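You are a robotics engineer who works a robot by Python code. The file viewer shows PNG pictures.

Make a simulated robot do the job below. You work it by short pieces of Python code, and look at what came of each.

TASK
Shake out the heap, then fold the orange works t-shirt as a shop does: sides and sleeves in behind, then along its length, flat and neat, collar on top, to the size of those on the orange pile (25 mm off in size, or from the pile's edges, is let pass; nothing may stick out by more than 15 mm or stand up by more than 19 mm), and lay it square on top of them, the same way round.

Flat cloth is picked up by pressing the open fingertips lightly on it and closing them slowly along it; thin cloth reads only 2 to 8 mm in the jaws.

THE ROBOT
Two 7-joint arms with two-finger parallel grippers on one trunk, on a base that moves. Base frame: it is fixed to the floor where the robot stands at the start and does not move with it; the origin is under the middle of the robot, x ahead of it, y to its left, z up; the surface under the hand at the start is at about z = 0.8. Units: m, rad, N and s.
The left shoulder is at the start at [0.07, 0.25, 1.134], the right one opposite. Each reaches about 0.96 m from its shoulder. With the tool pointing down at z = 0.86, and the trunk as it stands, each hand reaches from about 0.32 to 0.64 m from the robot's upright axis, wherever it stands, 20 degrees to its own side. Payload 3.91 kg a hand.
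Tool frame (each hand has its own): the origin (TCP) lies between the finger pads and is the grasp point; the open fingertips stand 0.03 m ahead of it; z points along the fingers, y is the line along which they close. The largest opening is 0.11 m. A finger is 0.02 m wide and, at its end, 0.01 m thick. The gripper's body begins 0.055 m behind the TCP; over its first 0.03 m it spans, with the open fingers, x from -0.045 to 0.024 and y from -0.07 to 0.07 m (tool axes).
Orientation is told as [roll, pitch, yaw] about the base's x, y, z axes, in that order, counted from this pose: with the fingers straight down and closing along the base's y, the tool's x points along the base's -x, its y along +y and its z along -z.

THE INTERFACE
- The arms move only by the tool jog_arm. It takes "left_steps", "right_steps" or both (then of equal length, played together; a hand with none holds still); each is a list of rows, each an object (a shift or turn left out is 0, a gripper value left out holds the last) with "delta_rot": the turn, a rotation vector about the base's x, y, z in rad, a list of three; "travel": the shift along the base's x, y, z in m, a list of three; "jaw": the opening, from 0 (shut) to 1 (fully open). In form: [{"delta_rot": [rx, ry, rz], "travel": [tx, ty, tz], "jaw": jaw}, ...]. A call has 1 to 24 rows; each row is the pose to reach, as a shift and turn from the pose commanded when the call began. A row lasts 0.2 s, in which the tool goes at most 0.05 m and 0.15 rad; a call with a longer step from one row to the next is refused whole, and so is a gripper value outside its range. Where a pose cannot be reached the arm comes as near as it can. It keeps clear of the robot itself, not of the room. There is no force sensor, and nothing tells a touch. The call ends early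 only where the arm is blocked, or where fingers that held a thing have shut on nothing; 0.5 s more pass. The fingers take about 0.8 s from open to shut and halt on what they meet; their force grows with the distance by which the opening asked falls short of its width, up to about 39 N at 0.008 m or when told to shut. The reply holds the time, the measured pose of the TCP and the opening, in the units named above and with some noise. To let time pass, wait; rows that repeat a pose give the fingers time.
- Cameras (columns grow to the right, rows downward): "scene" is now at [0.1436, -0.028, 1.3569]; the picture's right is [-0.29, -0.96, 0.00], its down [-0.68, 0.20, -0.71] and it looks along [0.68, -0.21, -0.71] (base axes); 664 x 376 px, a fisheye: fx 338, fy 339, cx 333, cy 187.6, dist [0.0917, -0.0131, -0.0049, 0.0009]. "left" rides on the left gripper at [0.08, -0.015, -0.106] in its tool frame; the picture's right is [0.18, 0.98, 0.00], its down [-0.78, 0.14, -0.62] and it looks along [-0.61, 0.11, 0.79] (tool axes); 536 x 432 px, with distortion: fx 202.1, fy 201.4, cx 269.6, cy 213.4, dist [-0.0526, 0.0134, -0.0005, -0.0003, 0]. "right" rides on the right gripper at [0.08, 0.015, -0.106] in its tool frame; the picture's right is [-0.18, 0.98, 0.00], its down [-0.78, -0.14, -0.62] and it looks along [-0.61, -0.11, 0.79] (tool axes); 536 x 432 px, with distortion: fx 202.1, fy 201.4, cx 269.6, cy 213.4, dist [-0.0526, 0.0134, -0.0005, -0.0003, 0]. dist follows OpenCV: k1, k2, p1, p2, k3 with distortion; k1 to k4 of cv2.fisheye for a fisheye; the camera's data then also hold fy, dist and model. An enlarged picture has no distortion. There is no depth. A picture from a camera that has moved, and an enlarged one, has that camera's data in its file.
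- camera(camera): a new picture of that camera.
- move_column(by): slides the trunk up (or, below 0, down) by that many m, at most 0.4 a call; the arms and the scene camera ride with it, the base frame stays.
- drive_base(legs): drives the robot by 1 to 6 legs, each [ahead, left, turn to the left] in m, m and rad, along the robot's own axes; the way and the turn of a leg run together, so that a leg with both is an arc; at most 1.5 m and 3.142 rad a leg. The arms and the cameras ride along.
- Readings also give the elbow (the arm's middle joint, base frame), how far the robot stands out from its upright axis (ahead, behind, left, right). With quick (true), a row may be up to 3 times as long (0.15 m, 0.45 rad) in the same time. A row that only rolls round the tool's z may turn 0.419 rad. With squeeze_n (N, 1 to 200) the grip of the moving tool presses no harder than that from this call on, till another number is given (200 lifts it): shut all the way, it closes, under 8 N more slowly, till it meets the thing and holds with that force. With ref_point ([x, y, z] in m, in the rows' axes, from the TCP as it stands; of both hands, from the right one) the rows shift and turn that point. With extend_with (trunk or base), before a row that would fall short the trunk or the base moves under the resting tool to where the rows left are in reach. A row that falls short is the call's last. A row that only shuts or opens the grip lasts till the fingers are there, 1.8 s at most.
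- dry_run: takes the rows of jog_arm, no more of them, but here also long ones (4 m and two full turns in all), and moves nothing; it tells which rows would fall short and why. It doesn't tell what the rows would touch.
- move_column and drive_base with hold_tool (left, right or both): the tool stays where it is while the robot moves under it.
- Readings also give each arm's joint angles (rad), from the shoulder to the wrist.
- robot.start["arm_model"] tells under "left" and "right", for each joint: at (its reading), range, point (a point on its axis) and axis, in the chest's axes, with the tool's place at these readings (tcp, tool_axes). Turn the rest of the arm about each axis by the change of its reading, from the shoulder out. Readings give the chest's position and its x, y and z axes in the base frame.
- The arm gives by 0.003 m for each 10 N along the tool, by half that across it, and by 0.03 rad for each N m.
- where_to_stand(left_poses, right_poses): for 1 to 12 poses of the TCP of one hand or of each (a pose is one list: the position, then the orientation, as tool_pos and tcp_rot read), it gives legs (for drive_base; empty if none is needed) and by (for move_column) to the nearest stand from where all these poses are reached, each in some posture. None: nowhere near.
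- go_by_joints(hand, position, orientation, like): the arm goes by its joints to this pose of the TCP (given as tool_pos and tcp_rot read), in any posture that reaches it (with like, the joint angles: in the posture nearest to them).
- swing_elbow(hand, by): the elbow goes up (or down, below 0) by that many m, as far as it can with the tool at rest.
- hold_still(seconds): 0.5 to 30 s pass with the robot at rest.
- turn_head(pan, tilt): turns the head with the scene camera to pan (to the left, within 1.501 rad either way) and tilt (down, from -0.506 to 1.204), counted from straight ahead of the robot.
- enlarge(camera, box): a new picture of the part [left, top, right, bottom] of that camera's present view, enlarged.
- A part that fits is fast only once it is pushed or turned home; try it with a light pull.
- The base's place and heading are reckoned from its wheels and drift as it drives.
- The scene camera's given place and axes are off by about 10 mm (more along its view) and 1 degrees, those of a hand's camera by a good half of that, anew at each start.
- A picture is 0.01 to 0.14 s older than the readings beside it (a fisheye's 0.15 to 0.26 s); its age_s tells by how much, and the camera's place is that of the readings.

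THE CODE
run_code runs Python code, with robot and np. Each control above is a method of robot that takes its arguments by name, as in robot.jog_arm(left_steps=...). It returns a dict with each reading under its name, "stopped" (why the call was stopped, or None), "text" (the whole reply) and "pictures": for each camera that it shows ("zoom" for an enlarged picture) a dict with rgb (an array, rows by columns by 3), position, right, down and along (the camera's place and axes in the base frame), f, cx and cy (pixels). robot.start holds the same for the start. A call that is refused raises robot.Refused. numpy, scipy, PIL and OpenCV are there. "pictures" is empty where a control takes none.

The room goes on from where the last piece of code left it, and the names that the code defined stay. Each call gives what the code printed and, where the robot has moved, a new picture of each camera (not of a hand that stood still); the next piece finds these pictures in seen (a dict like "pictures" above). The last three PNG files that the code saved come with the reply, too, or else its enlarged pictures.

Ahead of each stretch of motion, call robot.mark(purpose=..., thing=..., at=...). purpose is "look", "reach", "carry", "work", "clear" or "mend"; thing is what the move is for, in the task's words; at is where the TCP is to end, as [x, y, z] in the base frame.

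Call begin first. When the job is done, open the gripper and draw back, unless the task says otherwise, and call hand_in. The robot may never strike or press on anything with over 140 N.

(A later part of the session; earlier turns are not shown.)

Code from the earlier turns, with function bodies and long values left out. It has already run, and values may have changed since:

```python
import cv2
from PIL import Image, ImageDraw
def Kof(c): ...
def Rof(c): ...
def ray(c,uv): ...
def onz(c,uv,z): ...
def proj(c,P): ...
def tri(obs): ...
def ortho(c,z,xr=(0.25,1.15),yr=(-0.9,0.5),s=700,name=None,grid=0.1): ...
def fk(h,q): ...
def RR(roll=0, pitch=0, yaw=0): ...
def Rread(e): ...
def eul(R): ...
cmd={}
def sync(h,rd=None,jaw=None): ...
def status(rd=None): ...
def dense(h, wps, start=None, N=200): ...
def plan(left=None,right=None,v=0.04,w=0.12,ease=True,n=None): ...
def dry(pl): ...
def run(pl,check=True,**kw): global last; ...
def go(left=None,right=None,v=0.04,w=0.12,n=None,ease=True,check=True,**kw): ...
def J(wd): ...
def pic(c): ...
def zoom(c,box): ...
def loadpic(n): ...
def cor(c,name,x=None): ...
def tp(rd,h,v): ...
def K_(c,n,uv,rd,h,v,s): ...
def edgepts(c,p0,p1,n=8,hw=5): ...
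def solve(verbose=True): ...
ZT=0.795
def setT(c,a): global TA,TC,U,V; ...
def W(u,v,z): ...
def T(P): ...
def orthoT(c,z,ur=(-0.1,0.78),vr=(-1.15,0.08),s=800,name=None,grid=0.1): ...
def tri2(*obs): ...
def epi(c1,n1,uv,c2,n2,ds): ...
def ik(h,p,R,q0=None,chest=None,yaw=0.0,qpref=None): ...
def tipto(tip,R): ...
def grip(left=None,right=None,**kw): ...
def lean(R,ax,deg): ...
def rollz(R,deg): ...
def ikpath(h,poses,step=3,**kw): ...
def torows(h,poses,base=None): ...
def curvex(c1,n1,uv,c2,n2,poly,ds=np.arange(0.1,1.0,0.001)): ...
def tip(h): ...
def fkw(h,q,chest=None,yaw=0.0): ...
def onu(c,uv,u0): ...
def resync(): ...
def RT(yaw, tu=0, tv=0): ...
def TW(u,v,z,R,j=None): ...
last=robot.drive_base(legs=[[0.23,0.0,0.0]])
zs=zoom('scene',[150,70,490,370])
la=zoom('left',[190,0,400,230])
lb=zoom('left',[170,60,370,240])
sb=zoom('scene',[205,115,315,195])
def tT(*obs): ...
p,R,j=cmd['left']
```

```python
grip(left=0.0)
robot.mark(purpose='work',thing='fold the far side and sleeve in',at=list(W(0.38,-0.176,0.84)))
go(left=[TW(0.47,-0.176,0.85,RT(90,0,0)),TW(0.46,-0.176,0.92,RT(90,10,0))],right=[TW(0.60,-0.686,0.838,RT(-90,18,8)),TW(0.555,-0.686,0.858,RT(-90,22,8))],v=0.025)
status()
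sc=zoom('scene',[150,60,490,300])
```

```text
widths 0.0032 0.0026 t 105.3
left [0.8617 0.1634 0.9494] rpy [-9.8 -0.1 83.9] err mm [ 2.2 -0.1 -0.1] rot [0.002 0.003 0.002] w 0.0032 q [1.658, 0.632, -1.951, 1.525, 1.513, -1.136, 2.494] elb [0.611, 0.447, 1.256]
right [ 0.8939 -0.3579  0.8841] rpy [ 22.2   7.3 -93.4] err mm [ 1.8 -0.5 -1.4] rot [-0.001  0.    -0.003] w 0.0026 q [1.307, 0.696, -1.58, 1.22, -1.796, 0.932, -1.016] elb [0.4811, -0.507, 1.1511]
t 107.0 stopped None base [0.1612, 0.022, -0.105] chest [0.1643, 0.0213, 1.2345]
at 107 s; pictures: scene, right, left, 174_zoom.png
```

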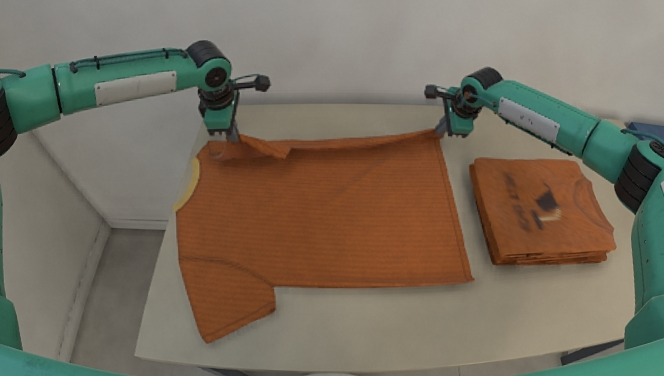

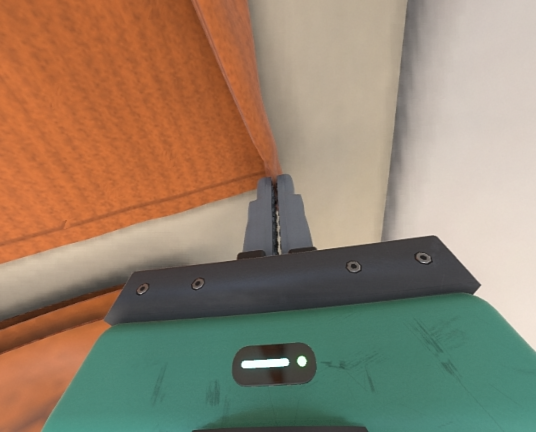

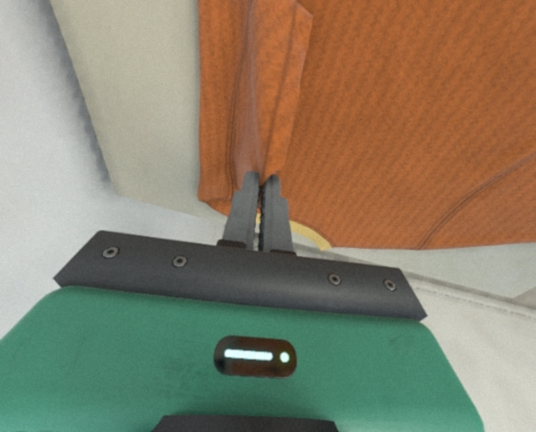

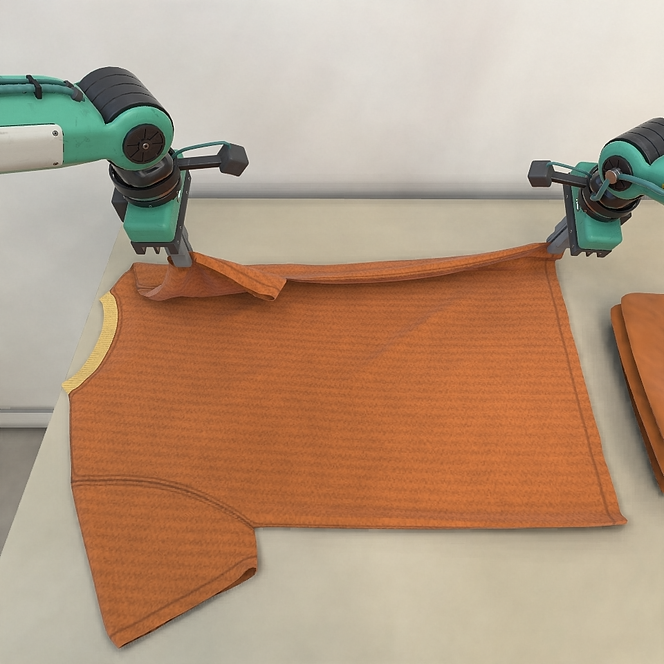

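```python
go(left=[TW(0.42,-0.175,0.88,RT(90,18,0)),TW(0.376,-0.174,0.815,RT(90,25,0))],right=[TW(0.52,-0.686,0.843,RT(-90,28,6)),TW(0.493,-0.686,0.813,RT(-90,35,5))],v=0.025)
status()
def top(name='o1.png',z=None,ur=(-0.05,0.75),vr=(-0.8,0.05),s=1200,box=None):
    z=z or ZT+0.006
    c=pic('scene')
    if box is None:
        uu=[ur[0],ur[1]];pts=[W(a,b,z) for a in np.linspace(ur[0],ur[1],5) for b in np.linspace(vr[0],vr[1],5)]
        q=proj(cor(c,'scene'),pts);box=[max(0,q[:,0].min()),max(0,q[:,1].min()),min(663,q[:,0].max()),min(375,q[:,1].max())]
    zs=zoom('scene',box); orthoT(cor(zs,'scene'),z,ur,vr,s,name,0.05); return zs
zs=top(ur=(0.0,0.66),vr=(-0.76,0.02),s=1400)
```

```text
left [0.7714 0.1751 0.8423] rpy [-24.8   0.1  83.9] err mm [ 2.6 -0.3  0.1] rot [-0.002  0.004  0.003] w 0.0032 q [1.375, 0.789, -1.915, 1.869, 0.806, -1.03, 2.96] elb [0.5709, 0.501, 1.17]
right [ 0.8261 -0.3486  0.8365] rpy [ 35.    4.2 -93.5] err mm [ 1.5 -0.2 -1. ] rot [ 0.002  0.002 -0.002] w 0.0026 q [1.185, 0.848, -1.637, 1.553, -2.339, 0.754, -0.545] elb [0.427, -0.5469, 1.1279]
t 112.3 stopped None base [0.1612, 0.022, -0.106] chest [0.1633, 0.0216, 1.2334]
at 112 s; pictures: scene, right, left, o1.png
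```

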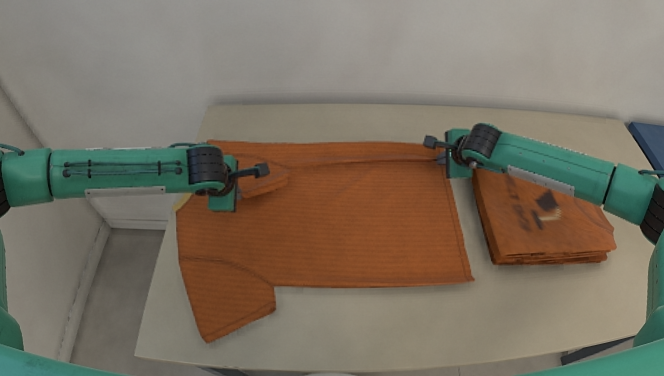

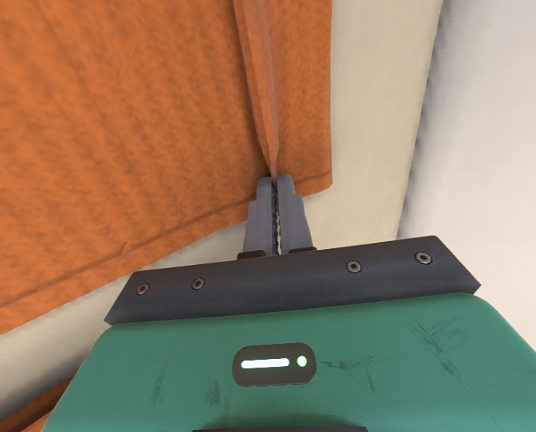

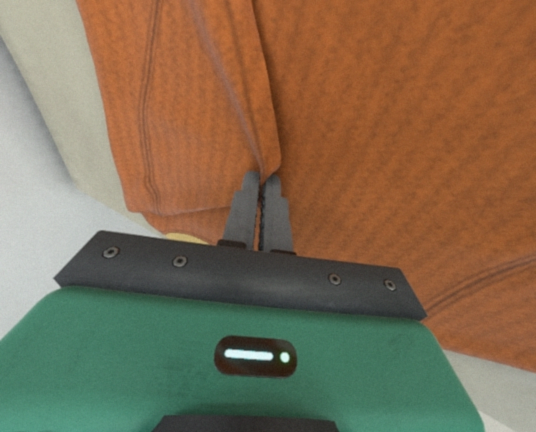

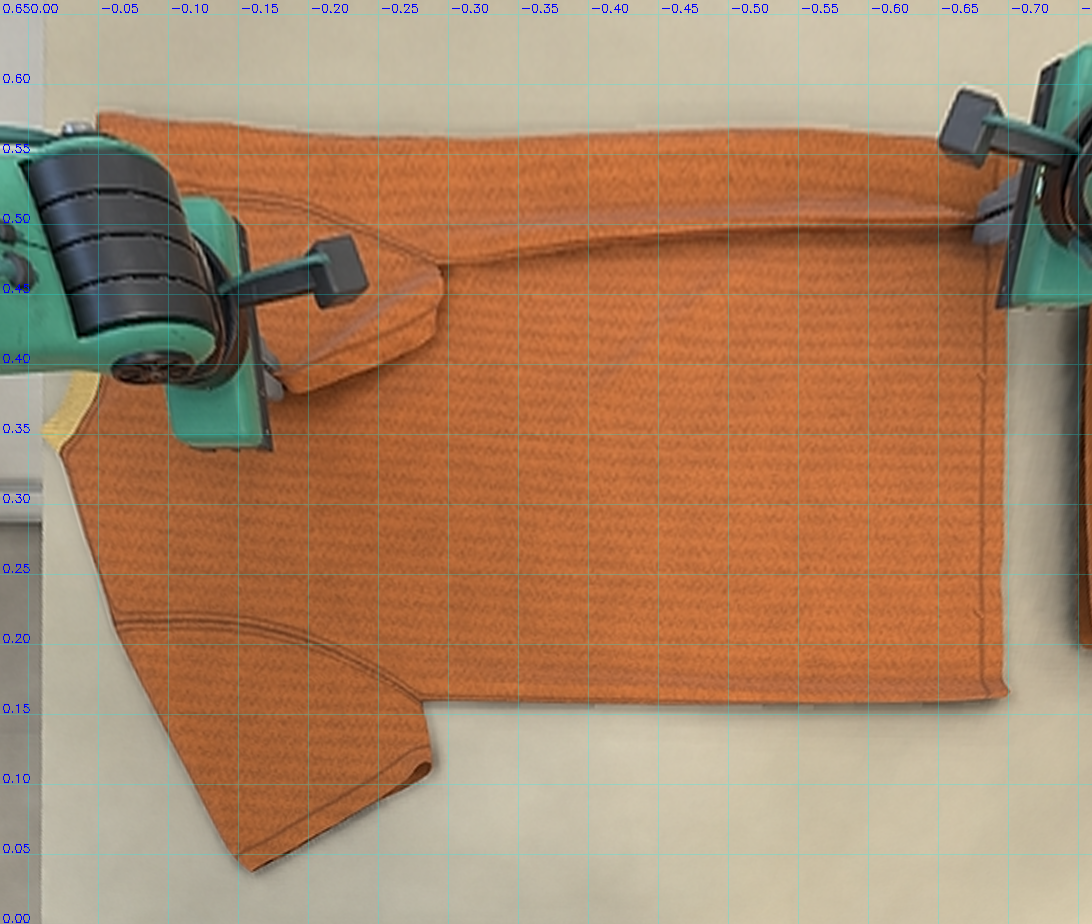

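```python
go(left=[TW(0.354,-0.173,0.813,RT(88,17,0))],right=[TW(0.468,-0.686,0.811,RT(-90,36,5))],v=0.015)
status()
zs=top(ur=(0.0,0.66),vr=(-0.76,0.02),s=1400)
```

```text
left [0.753  0.1782 0.842 ] rpy [-17.1  -0.5  82.1] err mm [ 2.  -0.2  0.3] rot [-0.002 -0.002  0.005] w 0.0032 q [1.353, 0.799, -1.859, 1.864, 0.97, -1.089, 2.812] elb [0.5682, 0.504, 1.1661]
right [ 0.8013 -0.3459  0.8354] rpy [ 36.1   4.2 -93.3] err mm [ 1.9 -0.3  0.2] rot [ 0.002 -0.     0.001] w 0.0026 q [1.154, 0.894, -1.628, 1.642, -2.429, 0.766, -0.469] elb [0.4101, -0.558, 1.1259]
t 113.4 stopped None base [0.1612, 0.022, -0.105] chest [0.1631, 0.0219, 1.2339]
at 113 s; pictures: scene, right, left, o1.png
```

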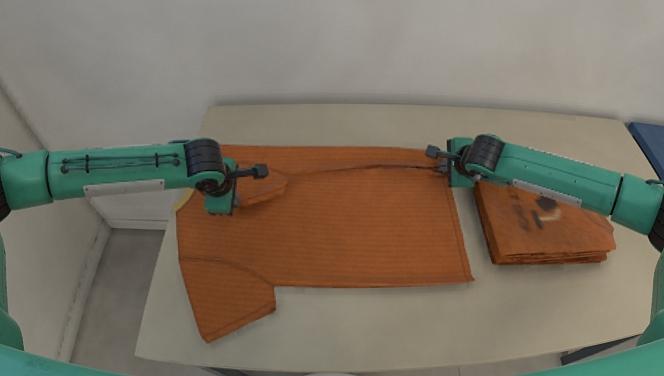

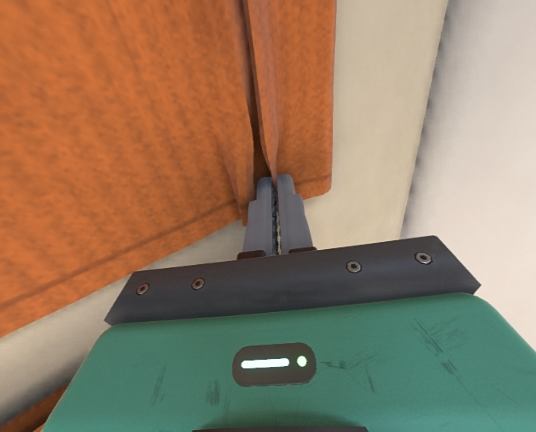

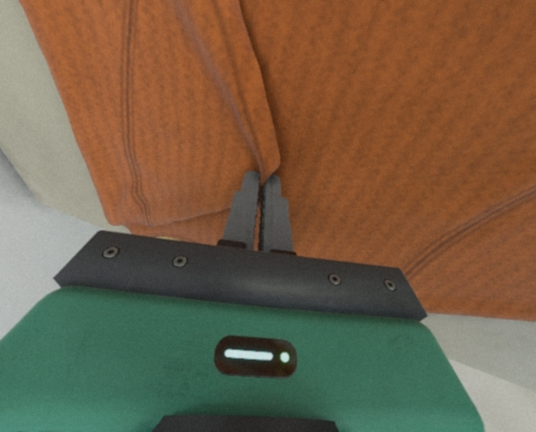

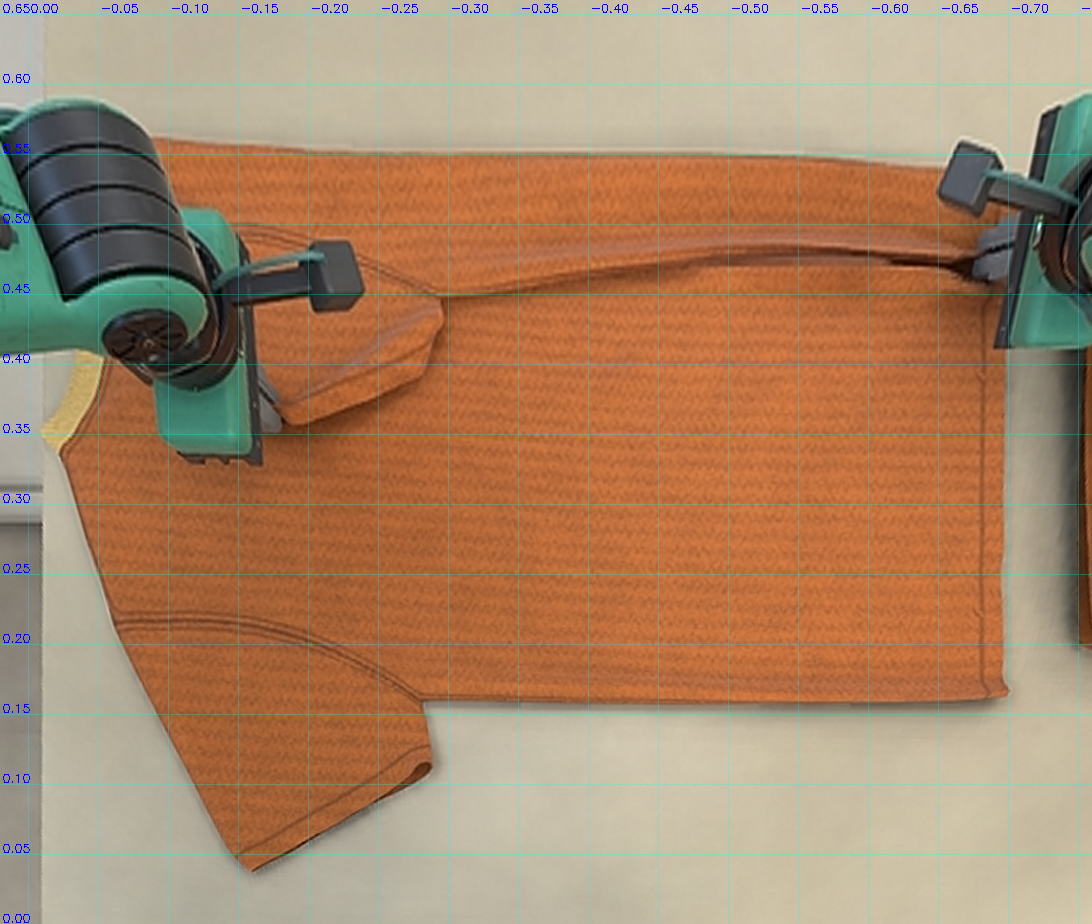

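```python
go(right=[TW(0.478,-0.686,0.8115,RT(-90,36,5))],v=0.01)
robot.mark(purpose='clear',thing='far side of the t-shirt',at=list(W(0.25,-0.15,0.95)))
pL,RL,_=cmd['left'];pR,RRr,_=cmd['right']
run({'left':[(pL+[0,0,0.003],RL,J(0.016))],'right':[(pR+[0,0,0.005],RRr,J(0.016))]},check=False)
print(last['left_gripper_width'],last['right_gripper_width'])
pl=plan(left=[(pL+[0,0,0.022]-U*0.022,RL,J(0.022)),TW(0.22,-0.15,0.90,RT(45,0,0),J(0.045))],
        right=[(pR+[0,0,0.02]-U*0.032,RRr,J(0.022)),TW(0.27,-0.68,0.90,RT(-90,5,0),J(0.045))],v=0.03)
run(pl); status()
zs=top(ur=(0.0,0.66),vr=(-0.76,0.02),s=1400)
```

```text
0.0163 0.0154
left [0.6311 0.2151 0.9293] rpy [ 0.2 -0.1 38.7] err mm [ 2.1  0.2 -0.7] rot [ 0.003  0.001 -0.001] w 0.0442 q [1.562, 0.977, -1.906, 2.182, 1.36, -1.297, 2.019] elb [0.528, 0.556, 1.2259]
right [ 0.6191 -0.3183  0.9289] rpy [  4.8  -0.1 -96.1] err mm [ 0.8 -1.2 -1. ] rot [-0.002  0.003  0.003] w 0.0442 q [1.346, 1.072, -1.632, 2.087, -1.873, 1.36, -0.52] elb [0.3659, -0.5959, 1.187]
t 117.6 stopped None base [0.1612, 0.022, -0.105] chest [0.1628, 0.0217, 1.2341]
at 118 s; pictures: scene, right, left, o1.png
```

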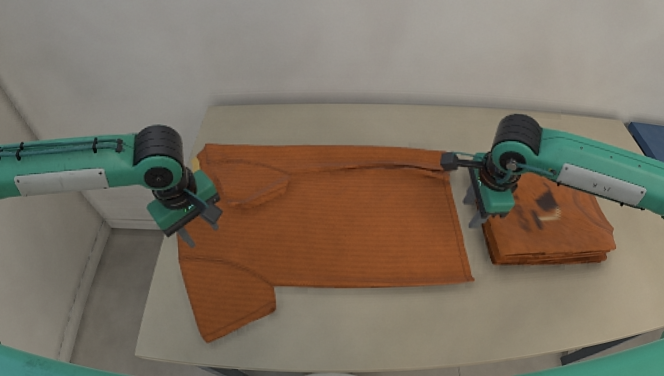

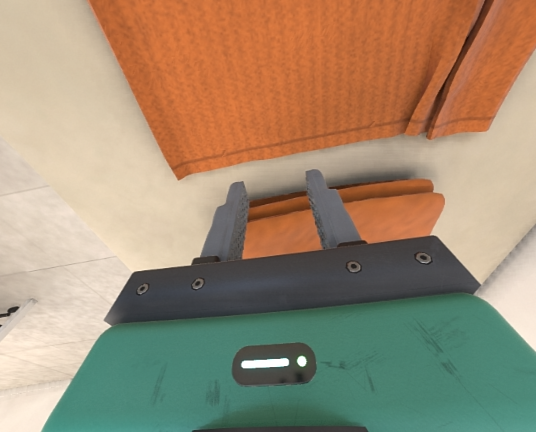

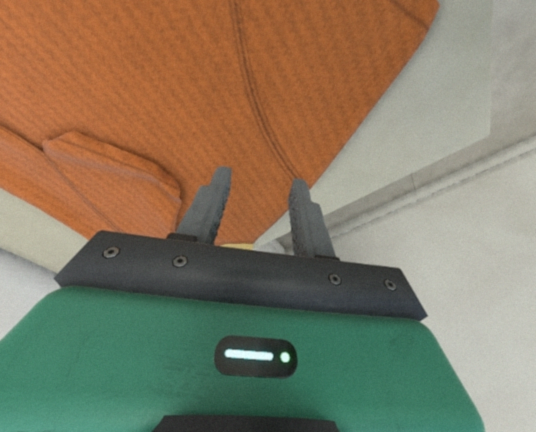

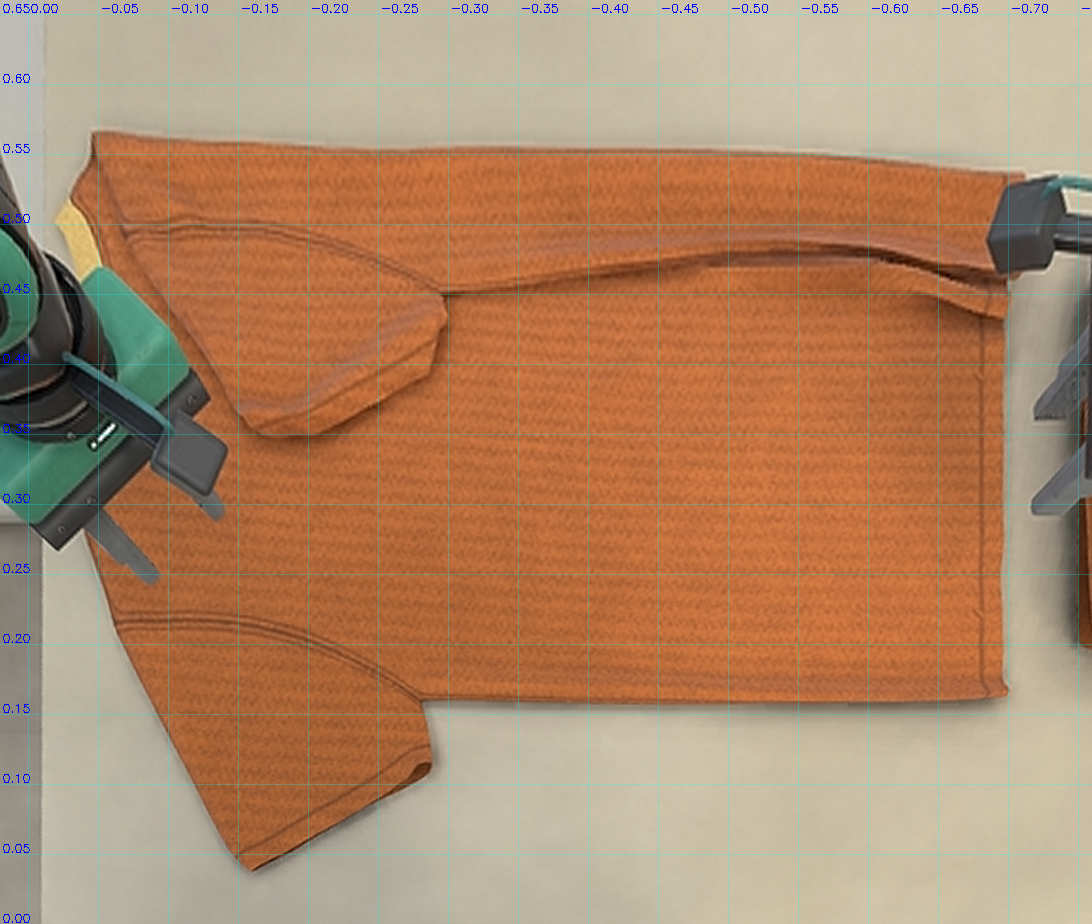

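```python
D1=dict(seen)
ra=zoom('right',[380,0,535,155])
sa=zoom('scene',[350,135,460,205])
sb=zoom('scene',[205,140,310,220])
la=zoom('left',[20,100,200,240])
Image.fromarray(ra['rgb']).resize((1072,868),Image.BICUBIC).save('t1.png')
Image.fromarray(np.hstack([sa['rgb'],sb['rgb']])).save('t2.png')
Image.fromarray(la['rgb']).save('t3.png')
```

```text
at 118 s; pictures: t1.png, t2.png, t3.png
```

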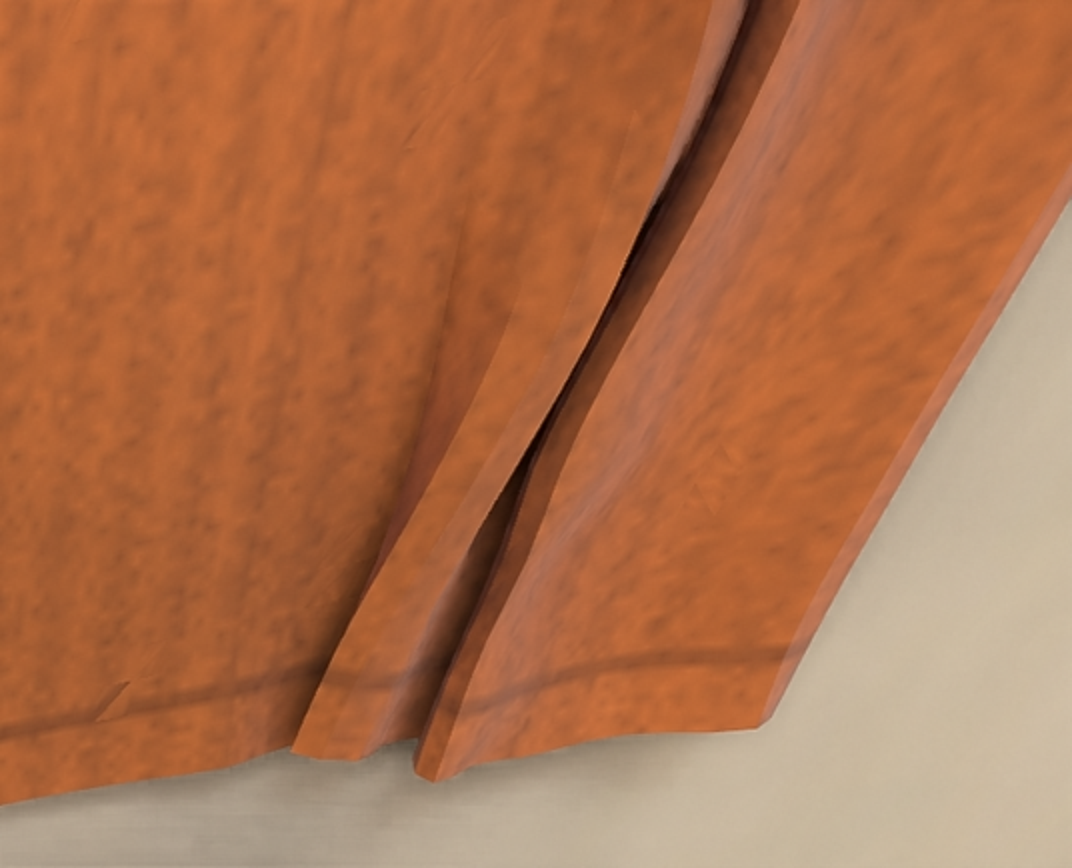

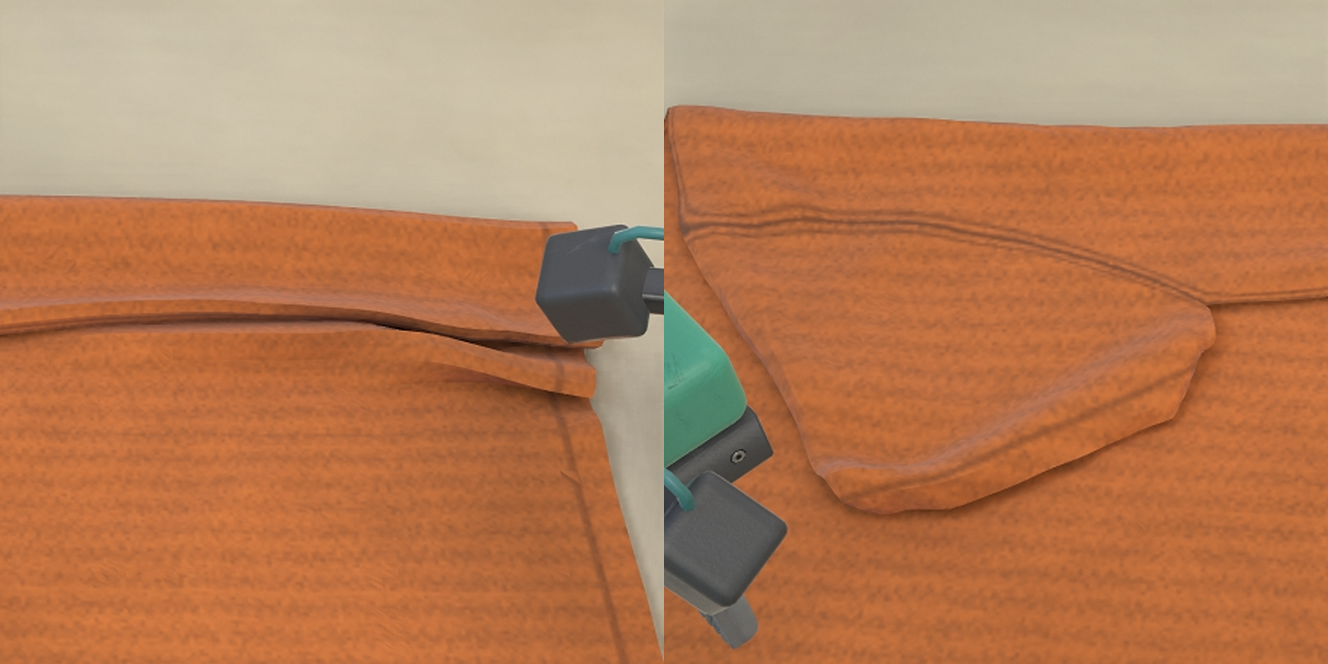

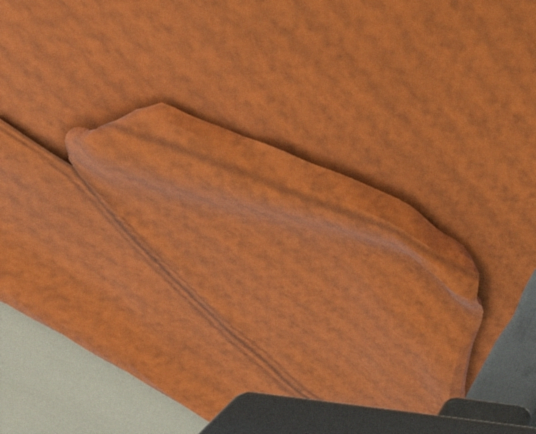

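```python
import matplotlib; matplotlib.use('Agg')
import matplotlib.pyplot as plt
```

```text
Traceback (most recent call last):
  File "code60", line 2, in <module>
    import matplotlib; matplotlib.use('Agg')
    ^^^^^^^^^^^^^^^^^
ModuleNotFoundError: No module named 'matplotlib'
at 118 s; pictures: none, as the robot has not moved
```

```python
def hp(im,s1=0.8,s2=4):
    g=im.astype(np.float32)@np.array([.6,.35,.05],np.float32); g=np.log(g+10)
    return cv2.GaussianBlur(g,(0,0),s1)-cv2.GaussianBlur(g,(0,0),s2)
def hmap(c1,c2,ur,vr,zs_=np.arange(0.79,0.835,0.001),s=1500,win=7,name=None,off=None,zr=None):
    def ncc(a,b):
        G=lambda x:cv2.GaussianBlur(x,(0,0),win)
        return G(a*b)/np.sqrt(G(a*a)*G(b*b)+1e-10)
    base=T(c1['position'])[0]-T(c2['position'])[0]
    zs0=np.median(zs_);ctr=W(np.mean(ur),np.mean(vr),zs0)
    dirs=[]
    for c in (c1,c2):
        d=T(c['position'])[0]-T(ctr)[0];dirs.append(d[:2]/d[2])
    e=dirs[0]-dirs[1];n=np.array([-e[1],e[0]])/np.linalg.norm(e)
    A=[hp(orthoT(c1,z,ur,vr,s,grid=0)) for z in zs_]
    def vol(o):
        c=dict(c2);c['position']=np.array(c2['position'])+o*(n[0]*U+n[1]*V)
        return np.array([ncc(a,hp(orthoT(c,z,ur,vr,s,grid=0))) for a,z in zip(A,zs_)])
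    if off is None:
        sc=[(vol(o).max(0).mean(),o) for o in np.arange(-0.004,0.0041,0.001)];off=max(sc)[1]
    Vv=vol(off);Z=zs_[Vv.argmax(0)];Q=Vv.max(0)
    if name:
        lo,hi=zr or (zs_[0],zs_[-1])
        col=cv2.applyColorMap(np.clip((Z-lo)/(hi-lo)*255,0,255).astype(np.uint8),cv2.COLORMAP_TURBO)[...,::-1].copy();col[Q<0.45]=0
        for i in range(15,Z.shape[0],30):
            for j in range(15,Z.shape[1]-15,40):
                if Q[i,j]>0.45: cv2.putText(col,'%d'%round((Z[i,j]-ZT)*1000),(j-8,i+4),0,0.4,(255,255,255),1)
        Image.fromarray(np.hstack([orthoT(c1,float(np.median(Z[Q>0.45])),ur,vr,s,grid=0.05),col])).save(name)
    print('off',off,'parallax',np.round(e,2),'meanQ',Q.mean())
    return Z,Q
Z,Q=hmap(cor(sb,'scene'),cor(la,'left'),(0.30,0.56),(-0.36,-0.10),name='t1.png')
Z,Q=hmap(cor(sa,'scene'),cor(ra,'right'),(0.36,0.57),(-0.72,-0.5),name='t2.png')
```

```text
off 0.0 parallax [ 0.36 -0.35] meanQ 0.44724715
off 0.003 parallax [0.03 0.31] meanQ 0.34221178
at 118 s; pictures: t1.png, t2.png
```

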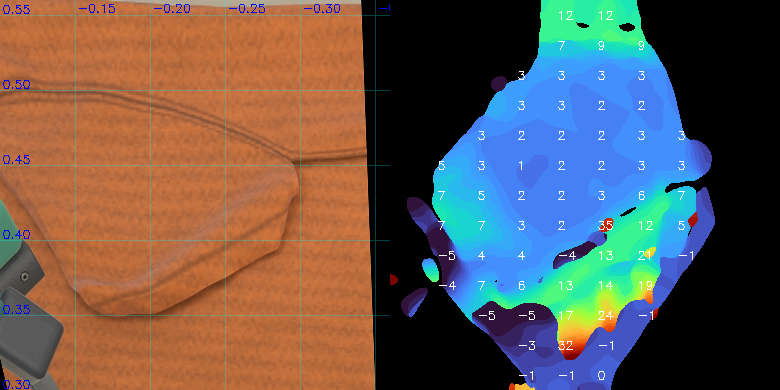

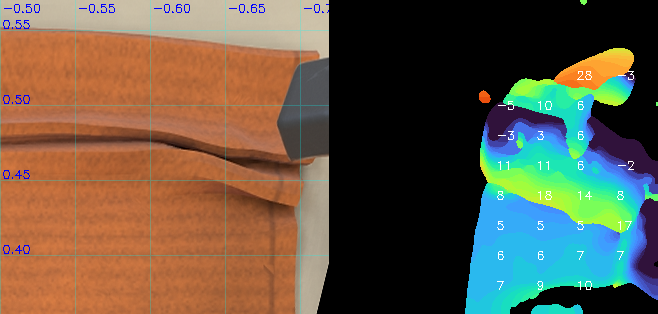

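```python
robot.mark(purpose='work',thing='smooth the far cuff flat',at=list(W(0.372,-0.23,0.835)))
Rp=RT(29)
pl=plan(left=[TW(0.37,-0.205,0.86,Rp,J(0.06)),TW(0.394,-0.217,0.822,Rp,J(0.06))],
        right=[TW(0.20,-0.68,0.87,RT(-90),J(0.04)),TW(0.168,-0.68,0.84,RT(-90),J(0.036))],v=0.035)
run(pl)
la0=zoom('left',[150,80,390,240])
go(left=[TW(0.388,-0.221,0.806,Rp),TW(0.372,-0.23,0.8045,Rp)],v=0.01)
status()
la1=zoom('left',[150,80,390,240])
rb=zoom('right',[190,90,360,240])
```

```text
left [0.7735 0.1189 0.8343] rpy [ 0.3  0.  22.9] err mm [ 2.1  0.1 -0.2] rot [0.006 0.002 0.003] w 0.0602 q [1.417, 0.564, -1.897, 1.569, 1.426, -1.168, 1.566] elb [0.618, 0.4221, 1.175]
right [ 0.5214 -0.3069  0.8685] rpy [ -0.3   0.  -96.1] err mm [ 1.9 -0.6 -1.5] rot [0.001 0.005 0.003] w 0.0371 q [1.218, 1.147, -1.733, 2.25, -2.0, 1.299, -0.398] elb [0.3309, -0.6068, 1.169]
t 121.7 stopped None base [0.1612, 0.022, -0.105] chest [0.1629, 0.0211, 1.2343]
at 122 s; pictures: scene, right, left, 200_zoom.png, 203_zoom.png, 204_zoom.png
```

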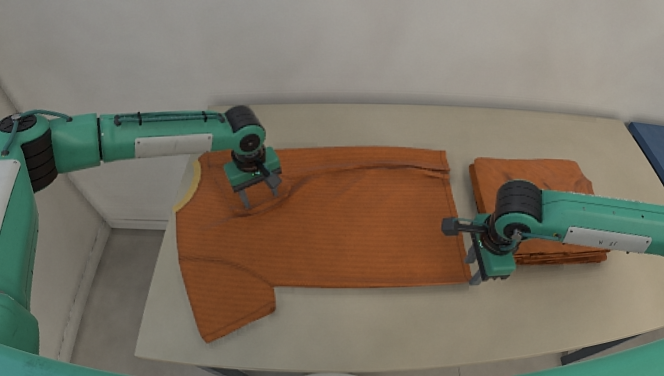

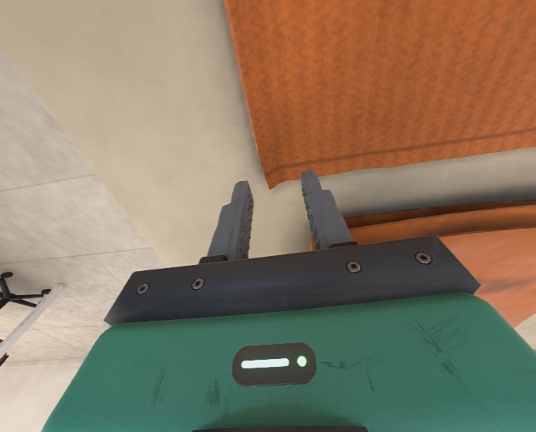

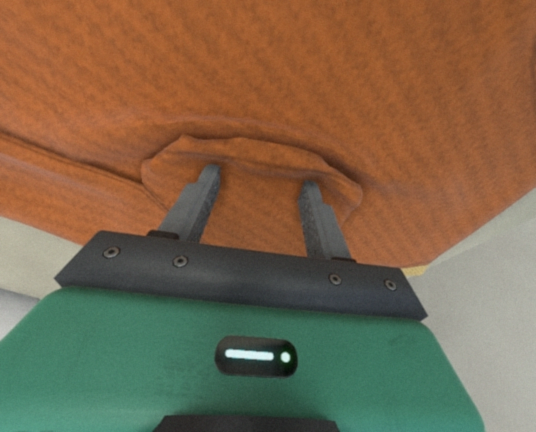

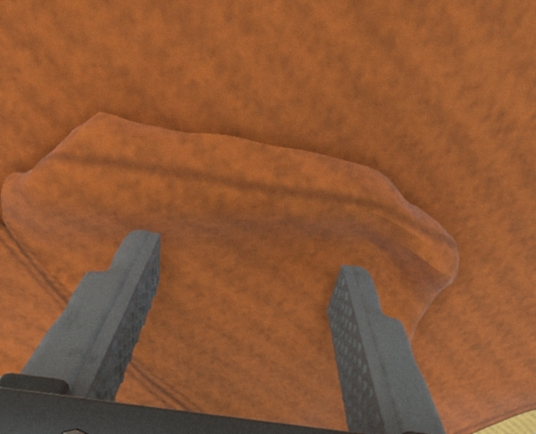

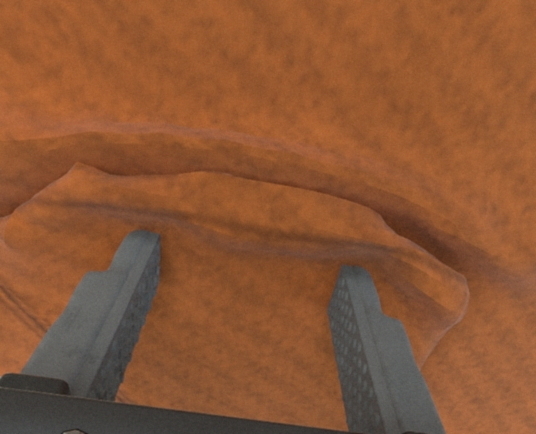

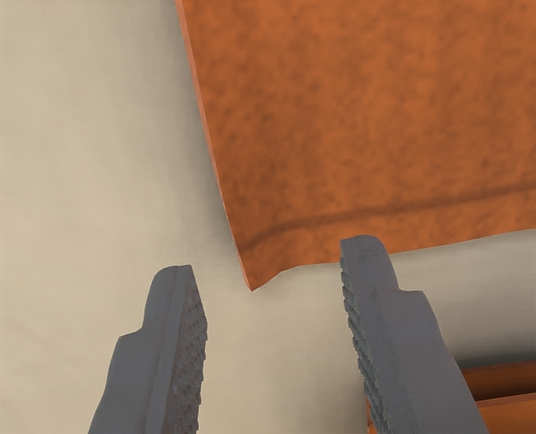

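```python
robot.mark(purpose='mend',thing='wrinkle by the far cuff',at=list(W(0.392,-0.219,0.85)))
go(left=[TW(0.392,-0.219,0.8045,Rp)],v=0.01)
la2=zoom('left',[130,70,390,240])
go(left=[TW(0.385,-0.223,0.83,Rp)],v=0.02)
la3=zoom('left',[130,70,390,240])
zs=top(ur=(0.0,0.66),vr=(-0.76,0.02),s=1400)
Image.fromarray(np.hstack([la2['rgb'],la3['rgb']])).save('t1.png')
```

```text
at 124 s; pictures: scene, left, o1.png, t1.png
```

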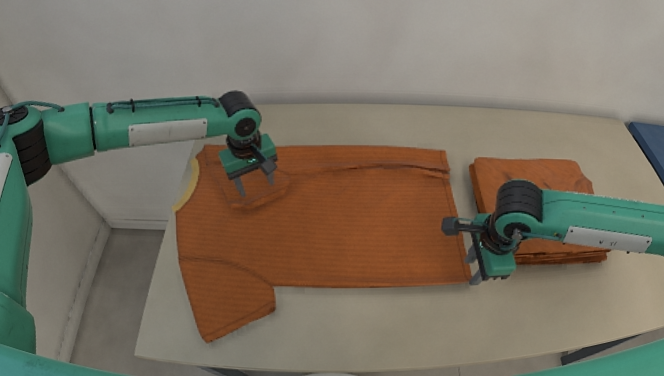

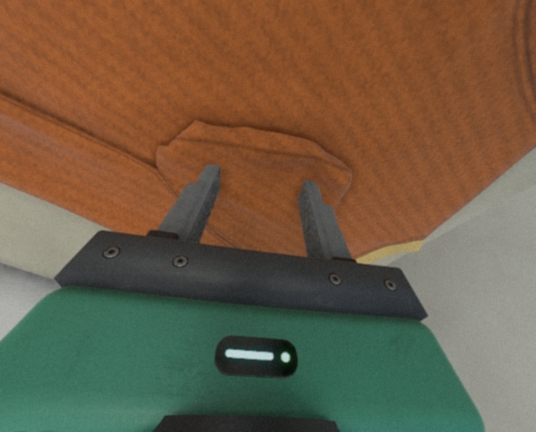

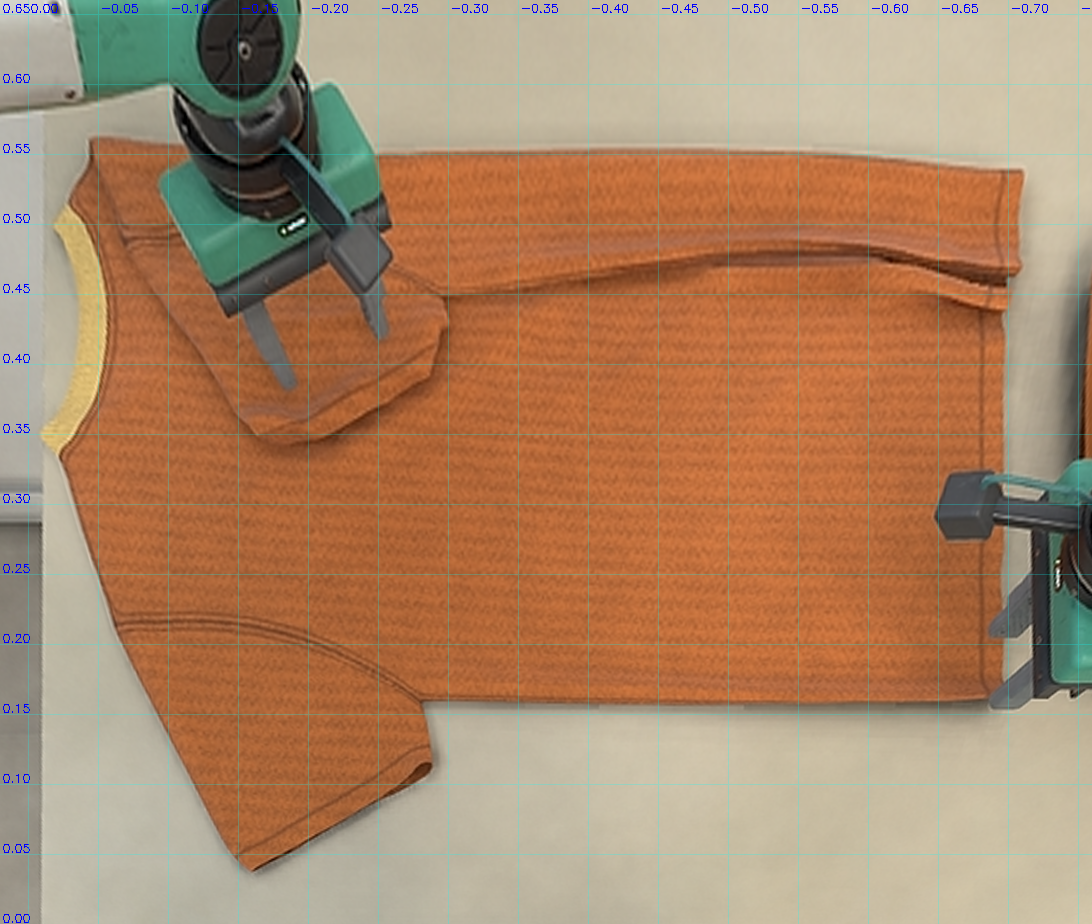

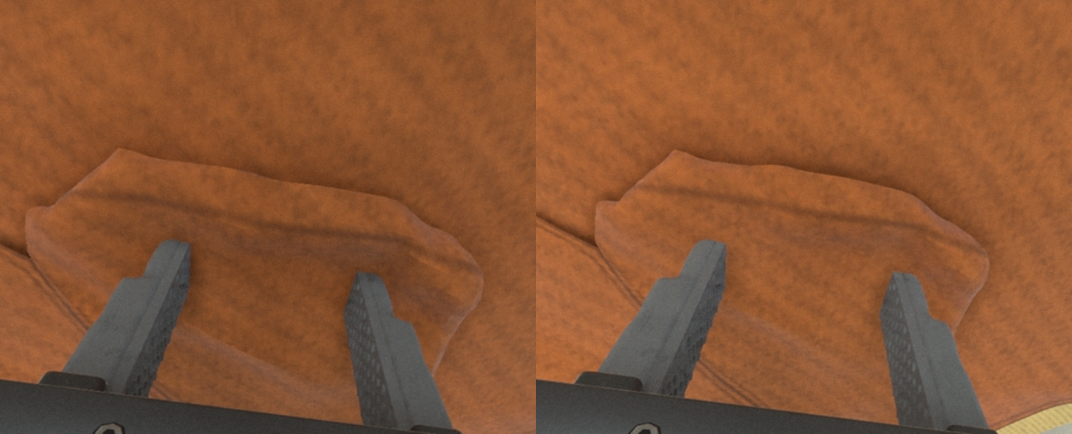

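```python
sb=zoom('scene',[215,160,305,225]); lb=zoom('left',[140,90,380,230])
Z,Q=hmap(cor(sb,'scene'),cor(lb,'left'),(0.30,0.46),(-0.32,-0.12),s=2600,win=7,name='t1.png',zs_=np.arange(0.79,0.825,0.001))
Image.fromarray(sb['rgb']).resize((1000,1000),Image.BICUBIC).crop((0,150,1000,850)).save('t2.png')
```

```text
off 0.002 parallax [-0.37  0.03] meanQ 0.46557003
at 124 s; pictures: t1.png, t2.png
```

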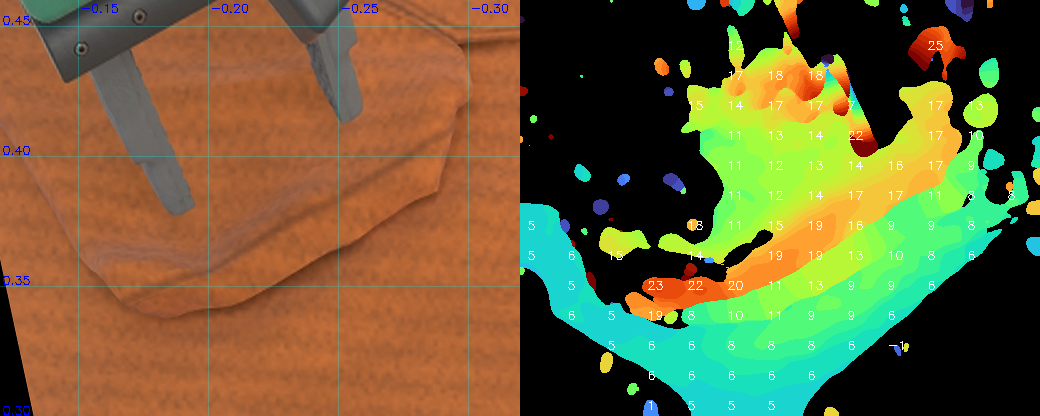

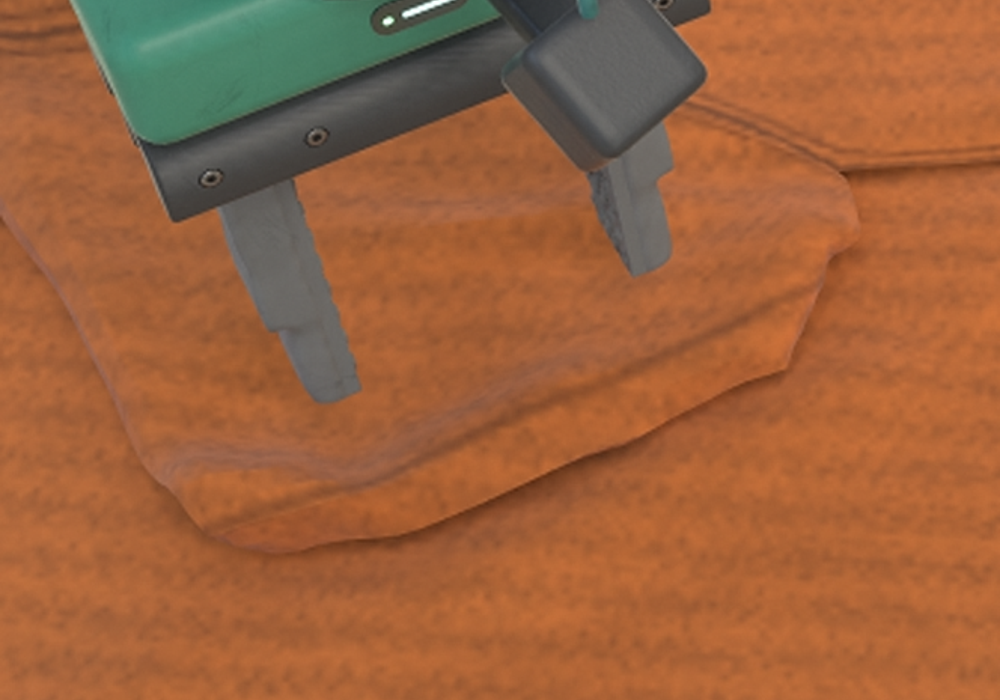

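```python
robot.mark(purpose='work',thing='pat the far cuff flat',at=list(W(0.358,-0.208,0.835)))
Rp=RT(24)
go(left=[TW(0.361,-0.206,0.826,Rp,J(0.054)),TW(0.356,-0.208,0.805,Rp,J(0.054))],v=0.012)
la2=zoom('left',[130,70,390,240])
robot.mark(purpose='reach',thing='near sleeve cuff',at=list(W(0.05,-0.16,0.83)))
pl=plan(left=[TW(0.35,-0.208,0.835,Rp),TW(0.25,-0.19,0.89,RT(-20),J(0.045)),TW(0.14,-0.165,0.88,RT(-90),J(0.036))],v=0.035)
run(pl)
status()
zs=top(ur=(0.0,0.66),vr=(-0.76,0.02),s=1400)
Image.fromarray(la2['rgb']).save('t1.png')
```

```text
left [0.5498 0.2089 0.9098] rpy [  0.    0.  -96.4] err mm [ 2.   0.2 -0.2] rot [ 0.     0.    -0.003] w 0.0381 q [1.637, 0.962, -2.119, 2.381, 1.222, -1.208, -0.099] elb [0.531, 0.553, 1.238]
right [ 0.5219 -0.3067  0.8691] rpy [ -0.3  -0.1 -96.1] err mm [ 2.4 -0.4 -0.9] rot [-0.001  0.005  0.003] w 0.0371 q [1.223, 1.148, -1.731, 2.25, -1.993, 1.302, -0.401] elb [0.331, -0.6071, 1.168]
t 129.8 stopped None base [0.1612, 0.022, -0.105] chest [0.1622, 0.0217, 1.2323]
at 130 s; pictures: scene, left, o1.png, t1.png
```

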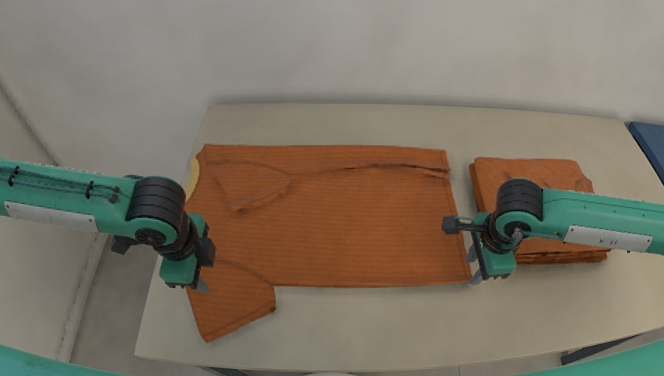

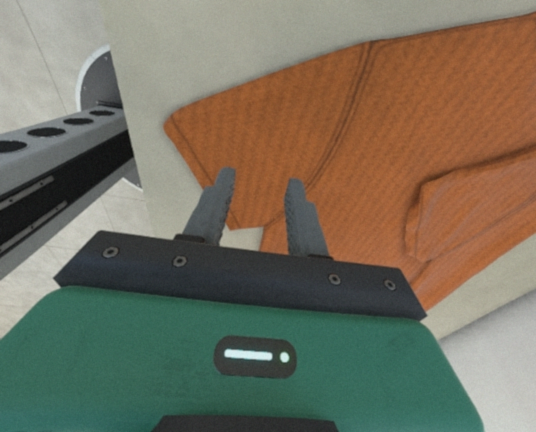

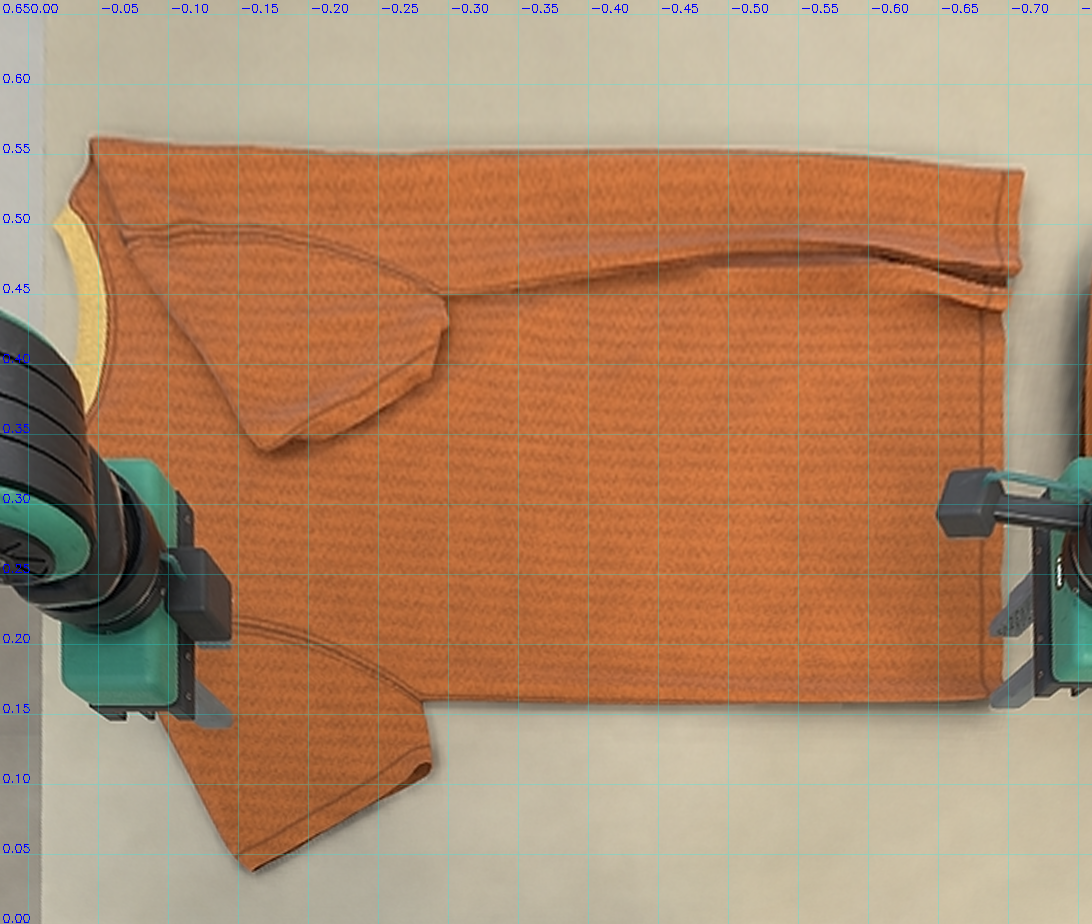

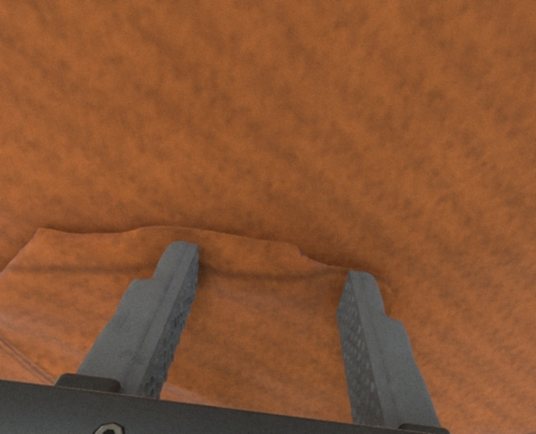

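```python
lq=zoom('left',[140,70,290,240])
robot.mark(purpose='reach',thing='near cuff and near hem corner',at=list(W(0.05,-0.16,0.83)))
last=robot.move_column(by=0.08,hold_tool='both'); status()
resync()
go(left=[TW(0.046,-0.16,0.825,RT(-90),J(0.038))],right=[TW(0.168,-0.684,0.825,RT(-90),J(0.038))],v=0.03)
status()
lr=zoom('left',[190,100,340,240]); rr=zoom('right',[200,100,350,240])
```

```text
left [0.5502 0.2089 0.91  ] rpy [  0.    0.  -96.3] err mm [2.4 0.2 0. ] rot [ 0.     0.    -0.001] w 0.0381 q [1.475, 0.895, -2.189, 2.26, 1.037, -1.101, -0.054] elb [0.5469, 0.5349, 1.2781]
right [ 0.5215 -0.3068  0.8686] rpy [ -0.3  -0.1 -96.1] err mm [ 2.  -0.5 -1.4] rot [-0.001  0.005  0.003] w 0.0371 q [1.107, 1.073, -1.81, 2.115, -2.135, 1.164, -0.384] elb [0.346, -0.5939, 1.2168]
t 131.7 stopped None base [0.1612, 0.022, -0.105] chest [0.1626, 0.0218, 1.3144]
left [0.4545 0.2241 0.8554] rpy [  0.    0.1 -96.3] err mm [-0.4  0.2  0.4] rot [ 0.002 -0.    -0.001] w 0.0381 q [1.182, 0.944, -2.189, 2.351, 0.677, -1.159, 0.115] elb [0.5129, 0.5512, 1.209]
right [ 0.5193 -0.3102  0.8547] rpy [  0.2  -0.1 -96.6] err mm [ 0.2  0.1 -0.3] rot [-0.002 -0.003 -0.006] w 0.0371 q [1.082, 1.072, -1.817, 2.094, -2.164, 1.136, -0.375] elb [0.3451, -0.593, 1.212]
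t 133.2 stopped None base [0.1612, 0.022, -0.105] chest [0.1623, 0.0218, 1.3139]
at 133 s; pictures: scene, right, left, 225_zoom.png, 229_zoom.png, 230_zoom.png
```

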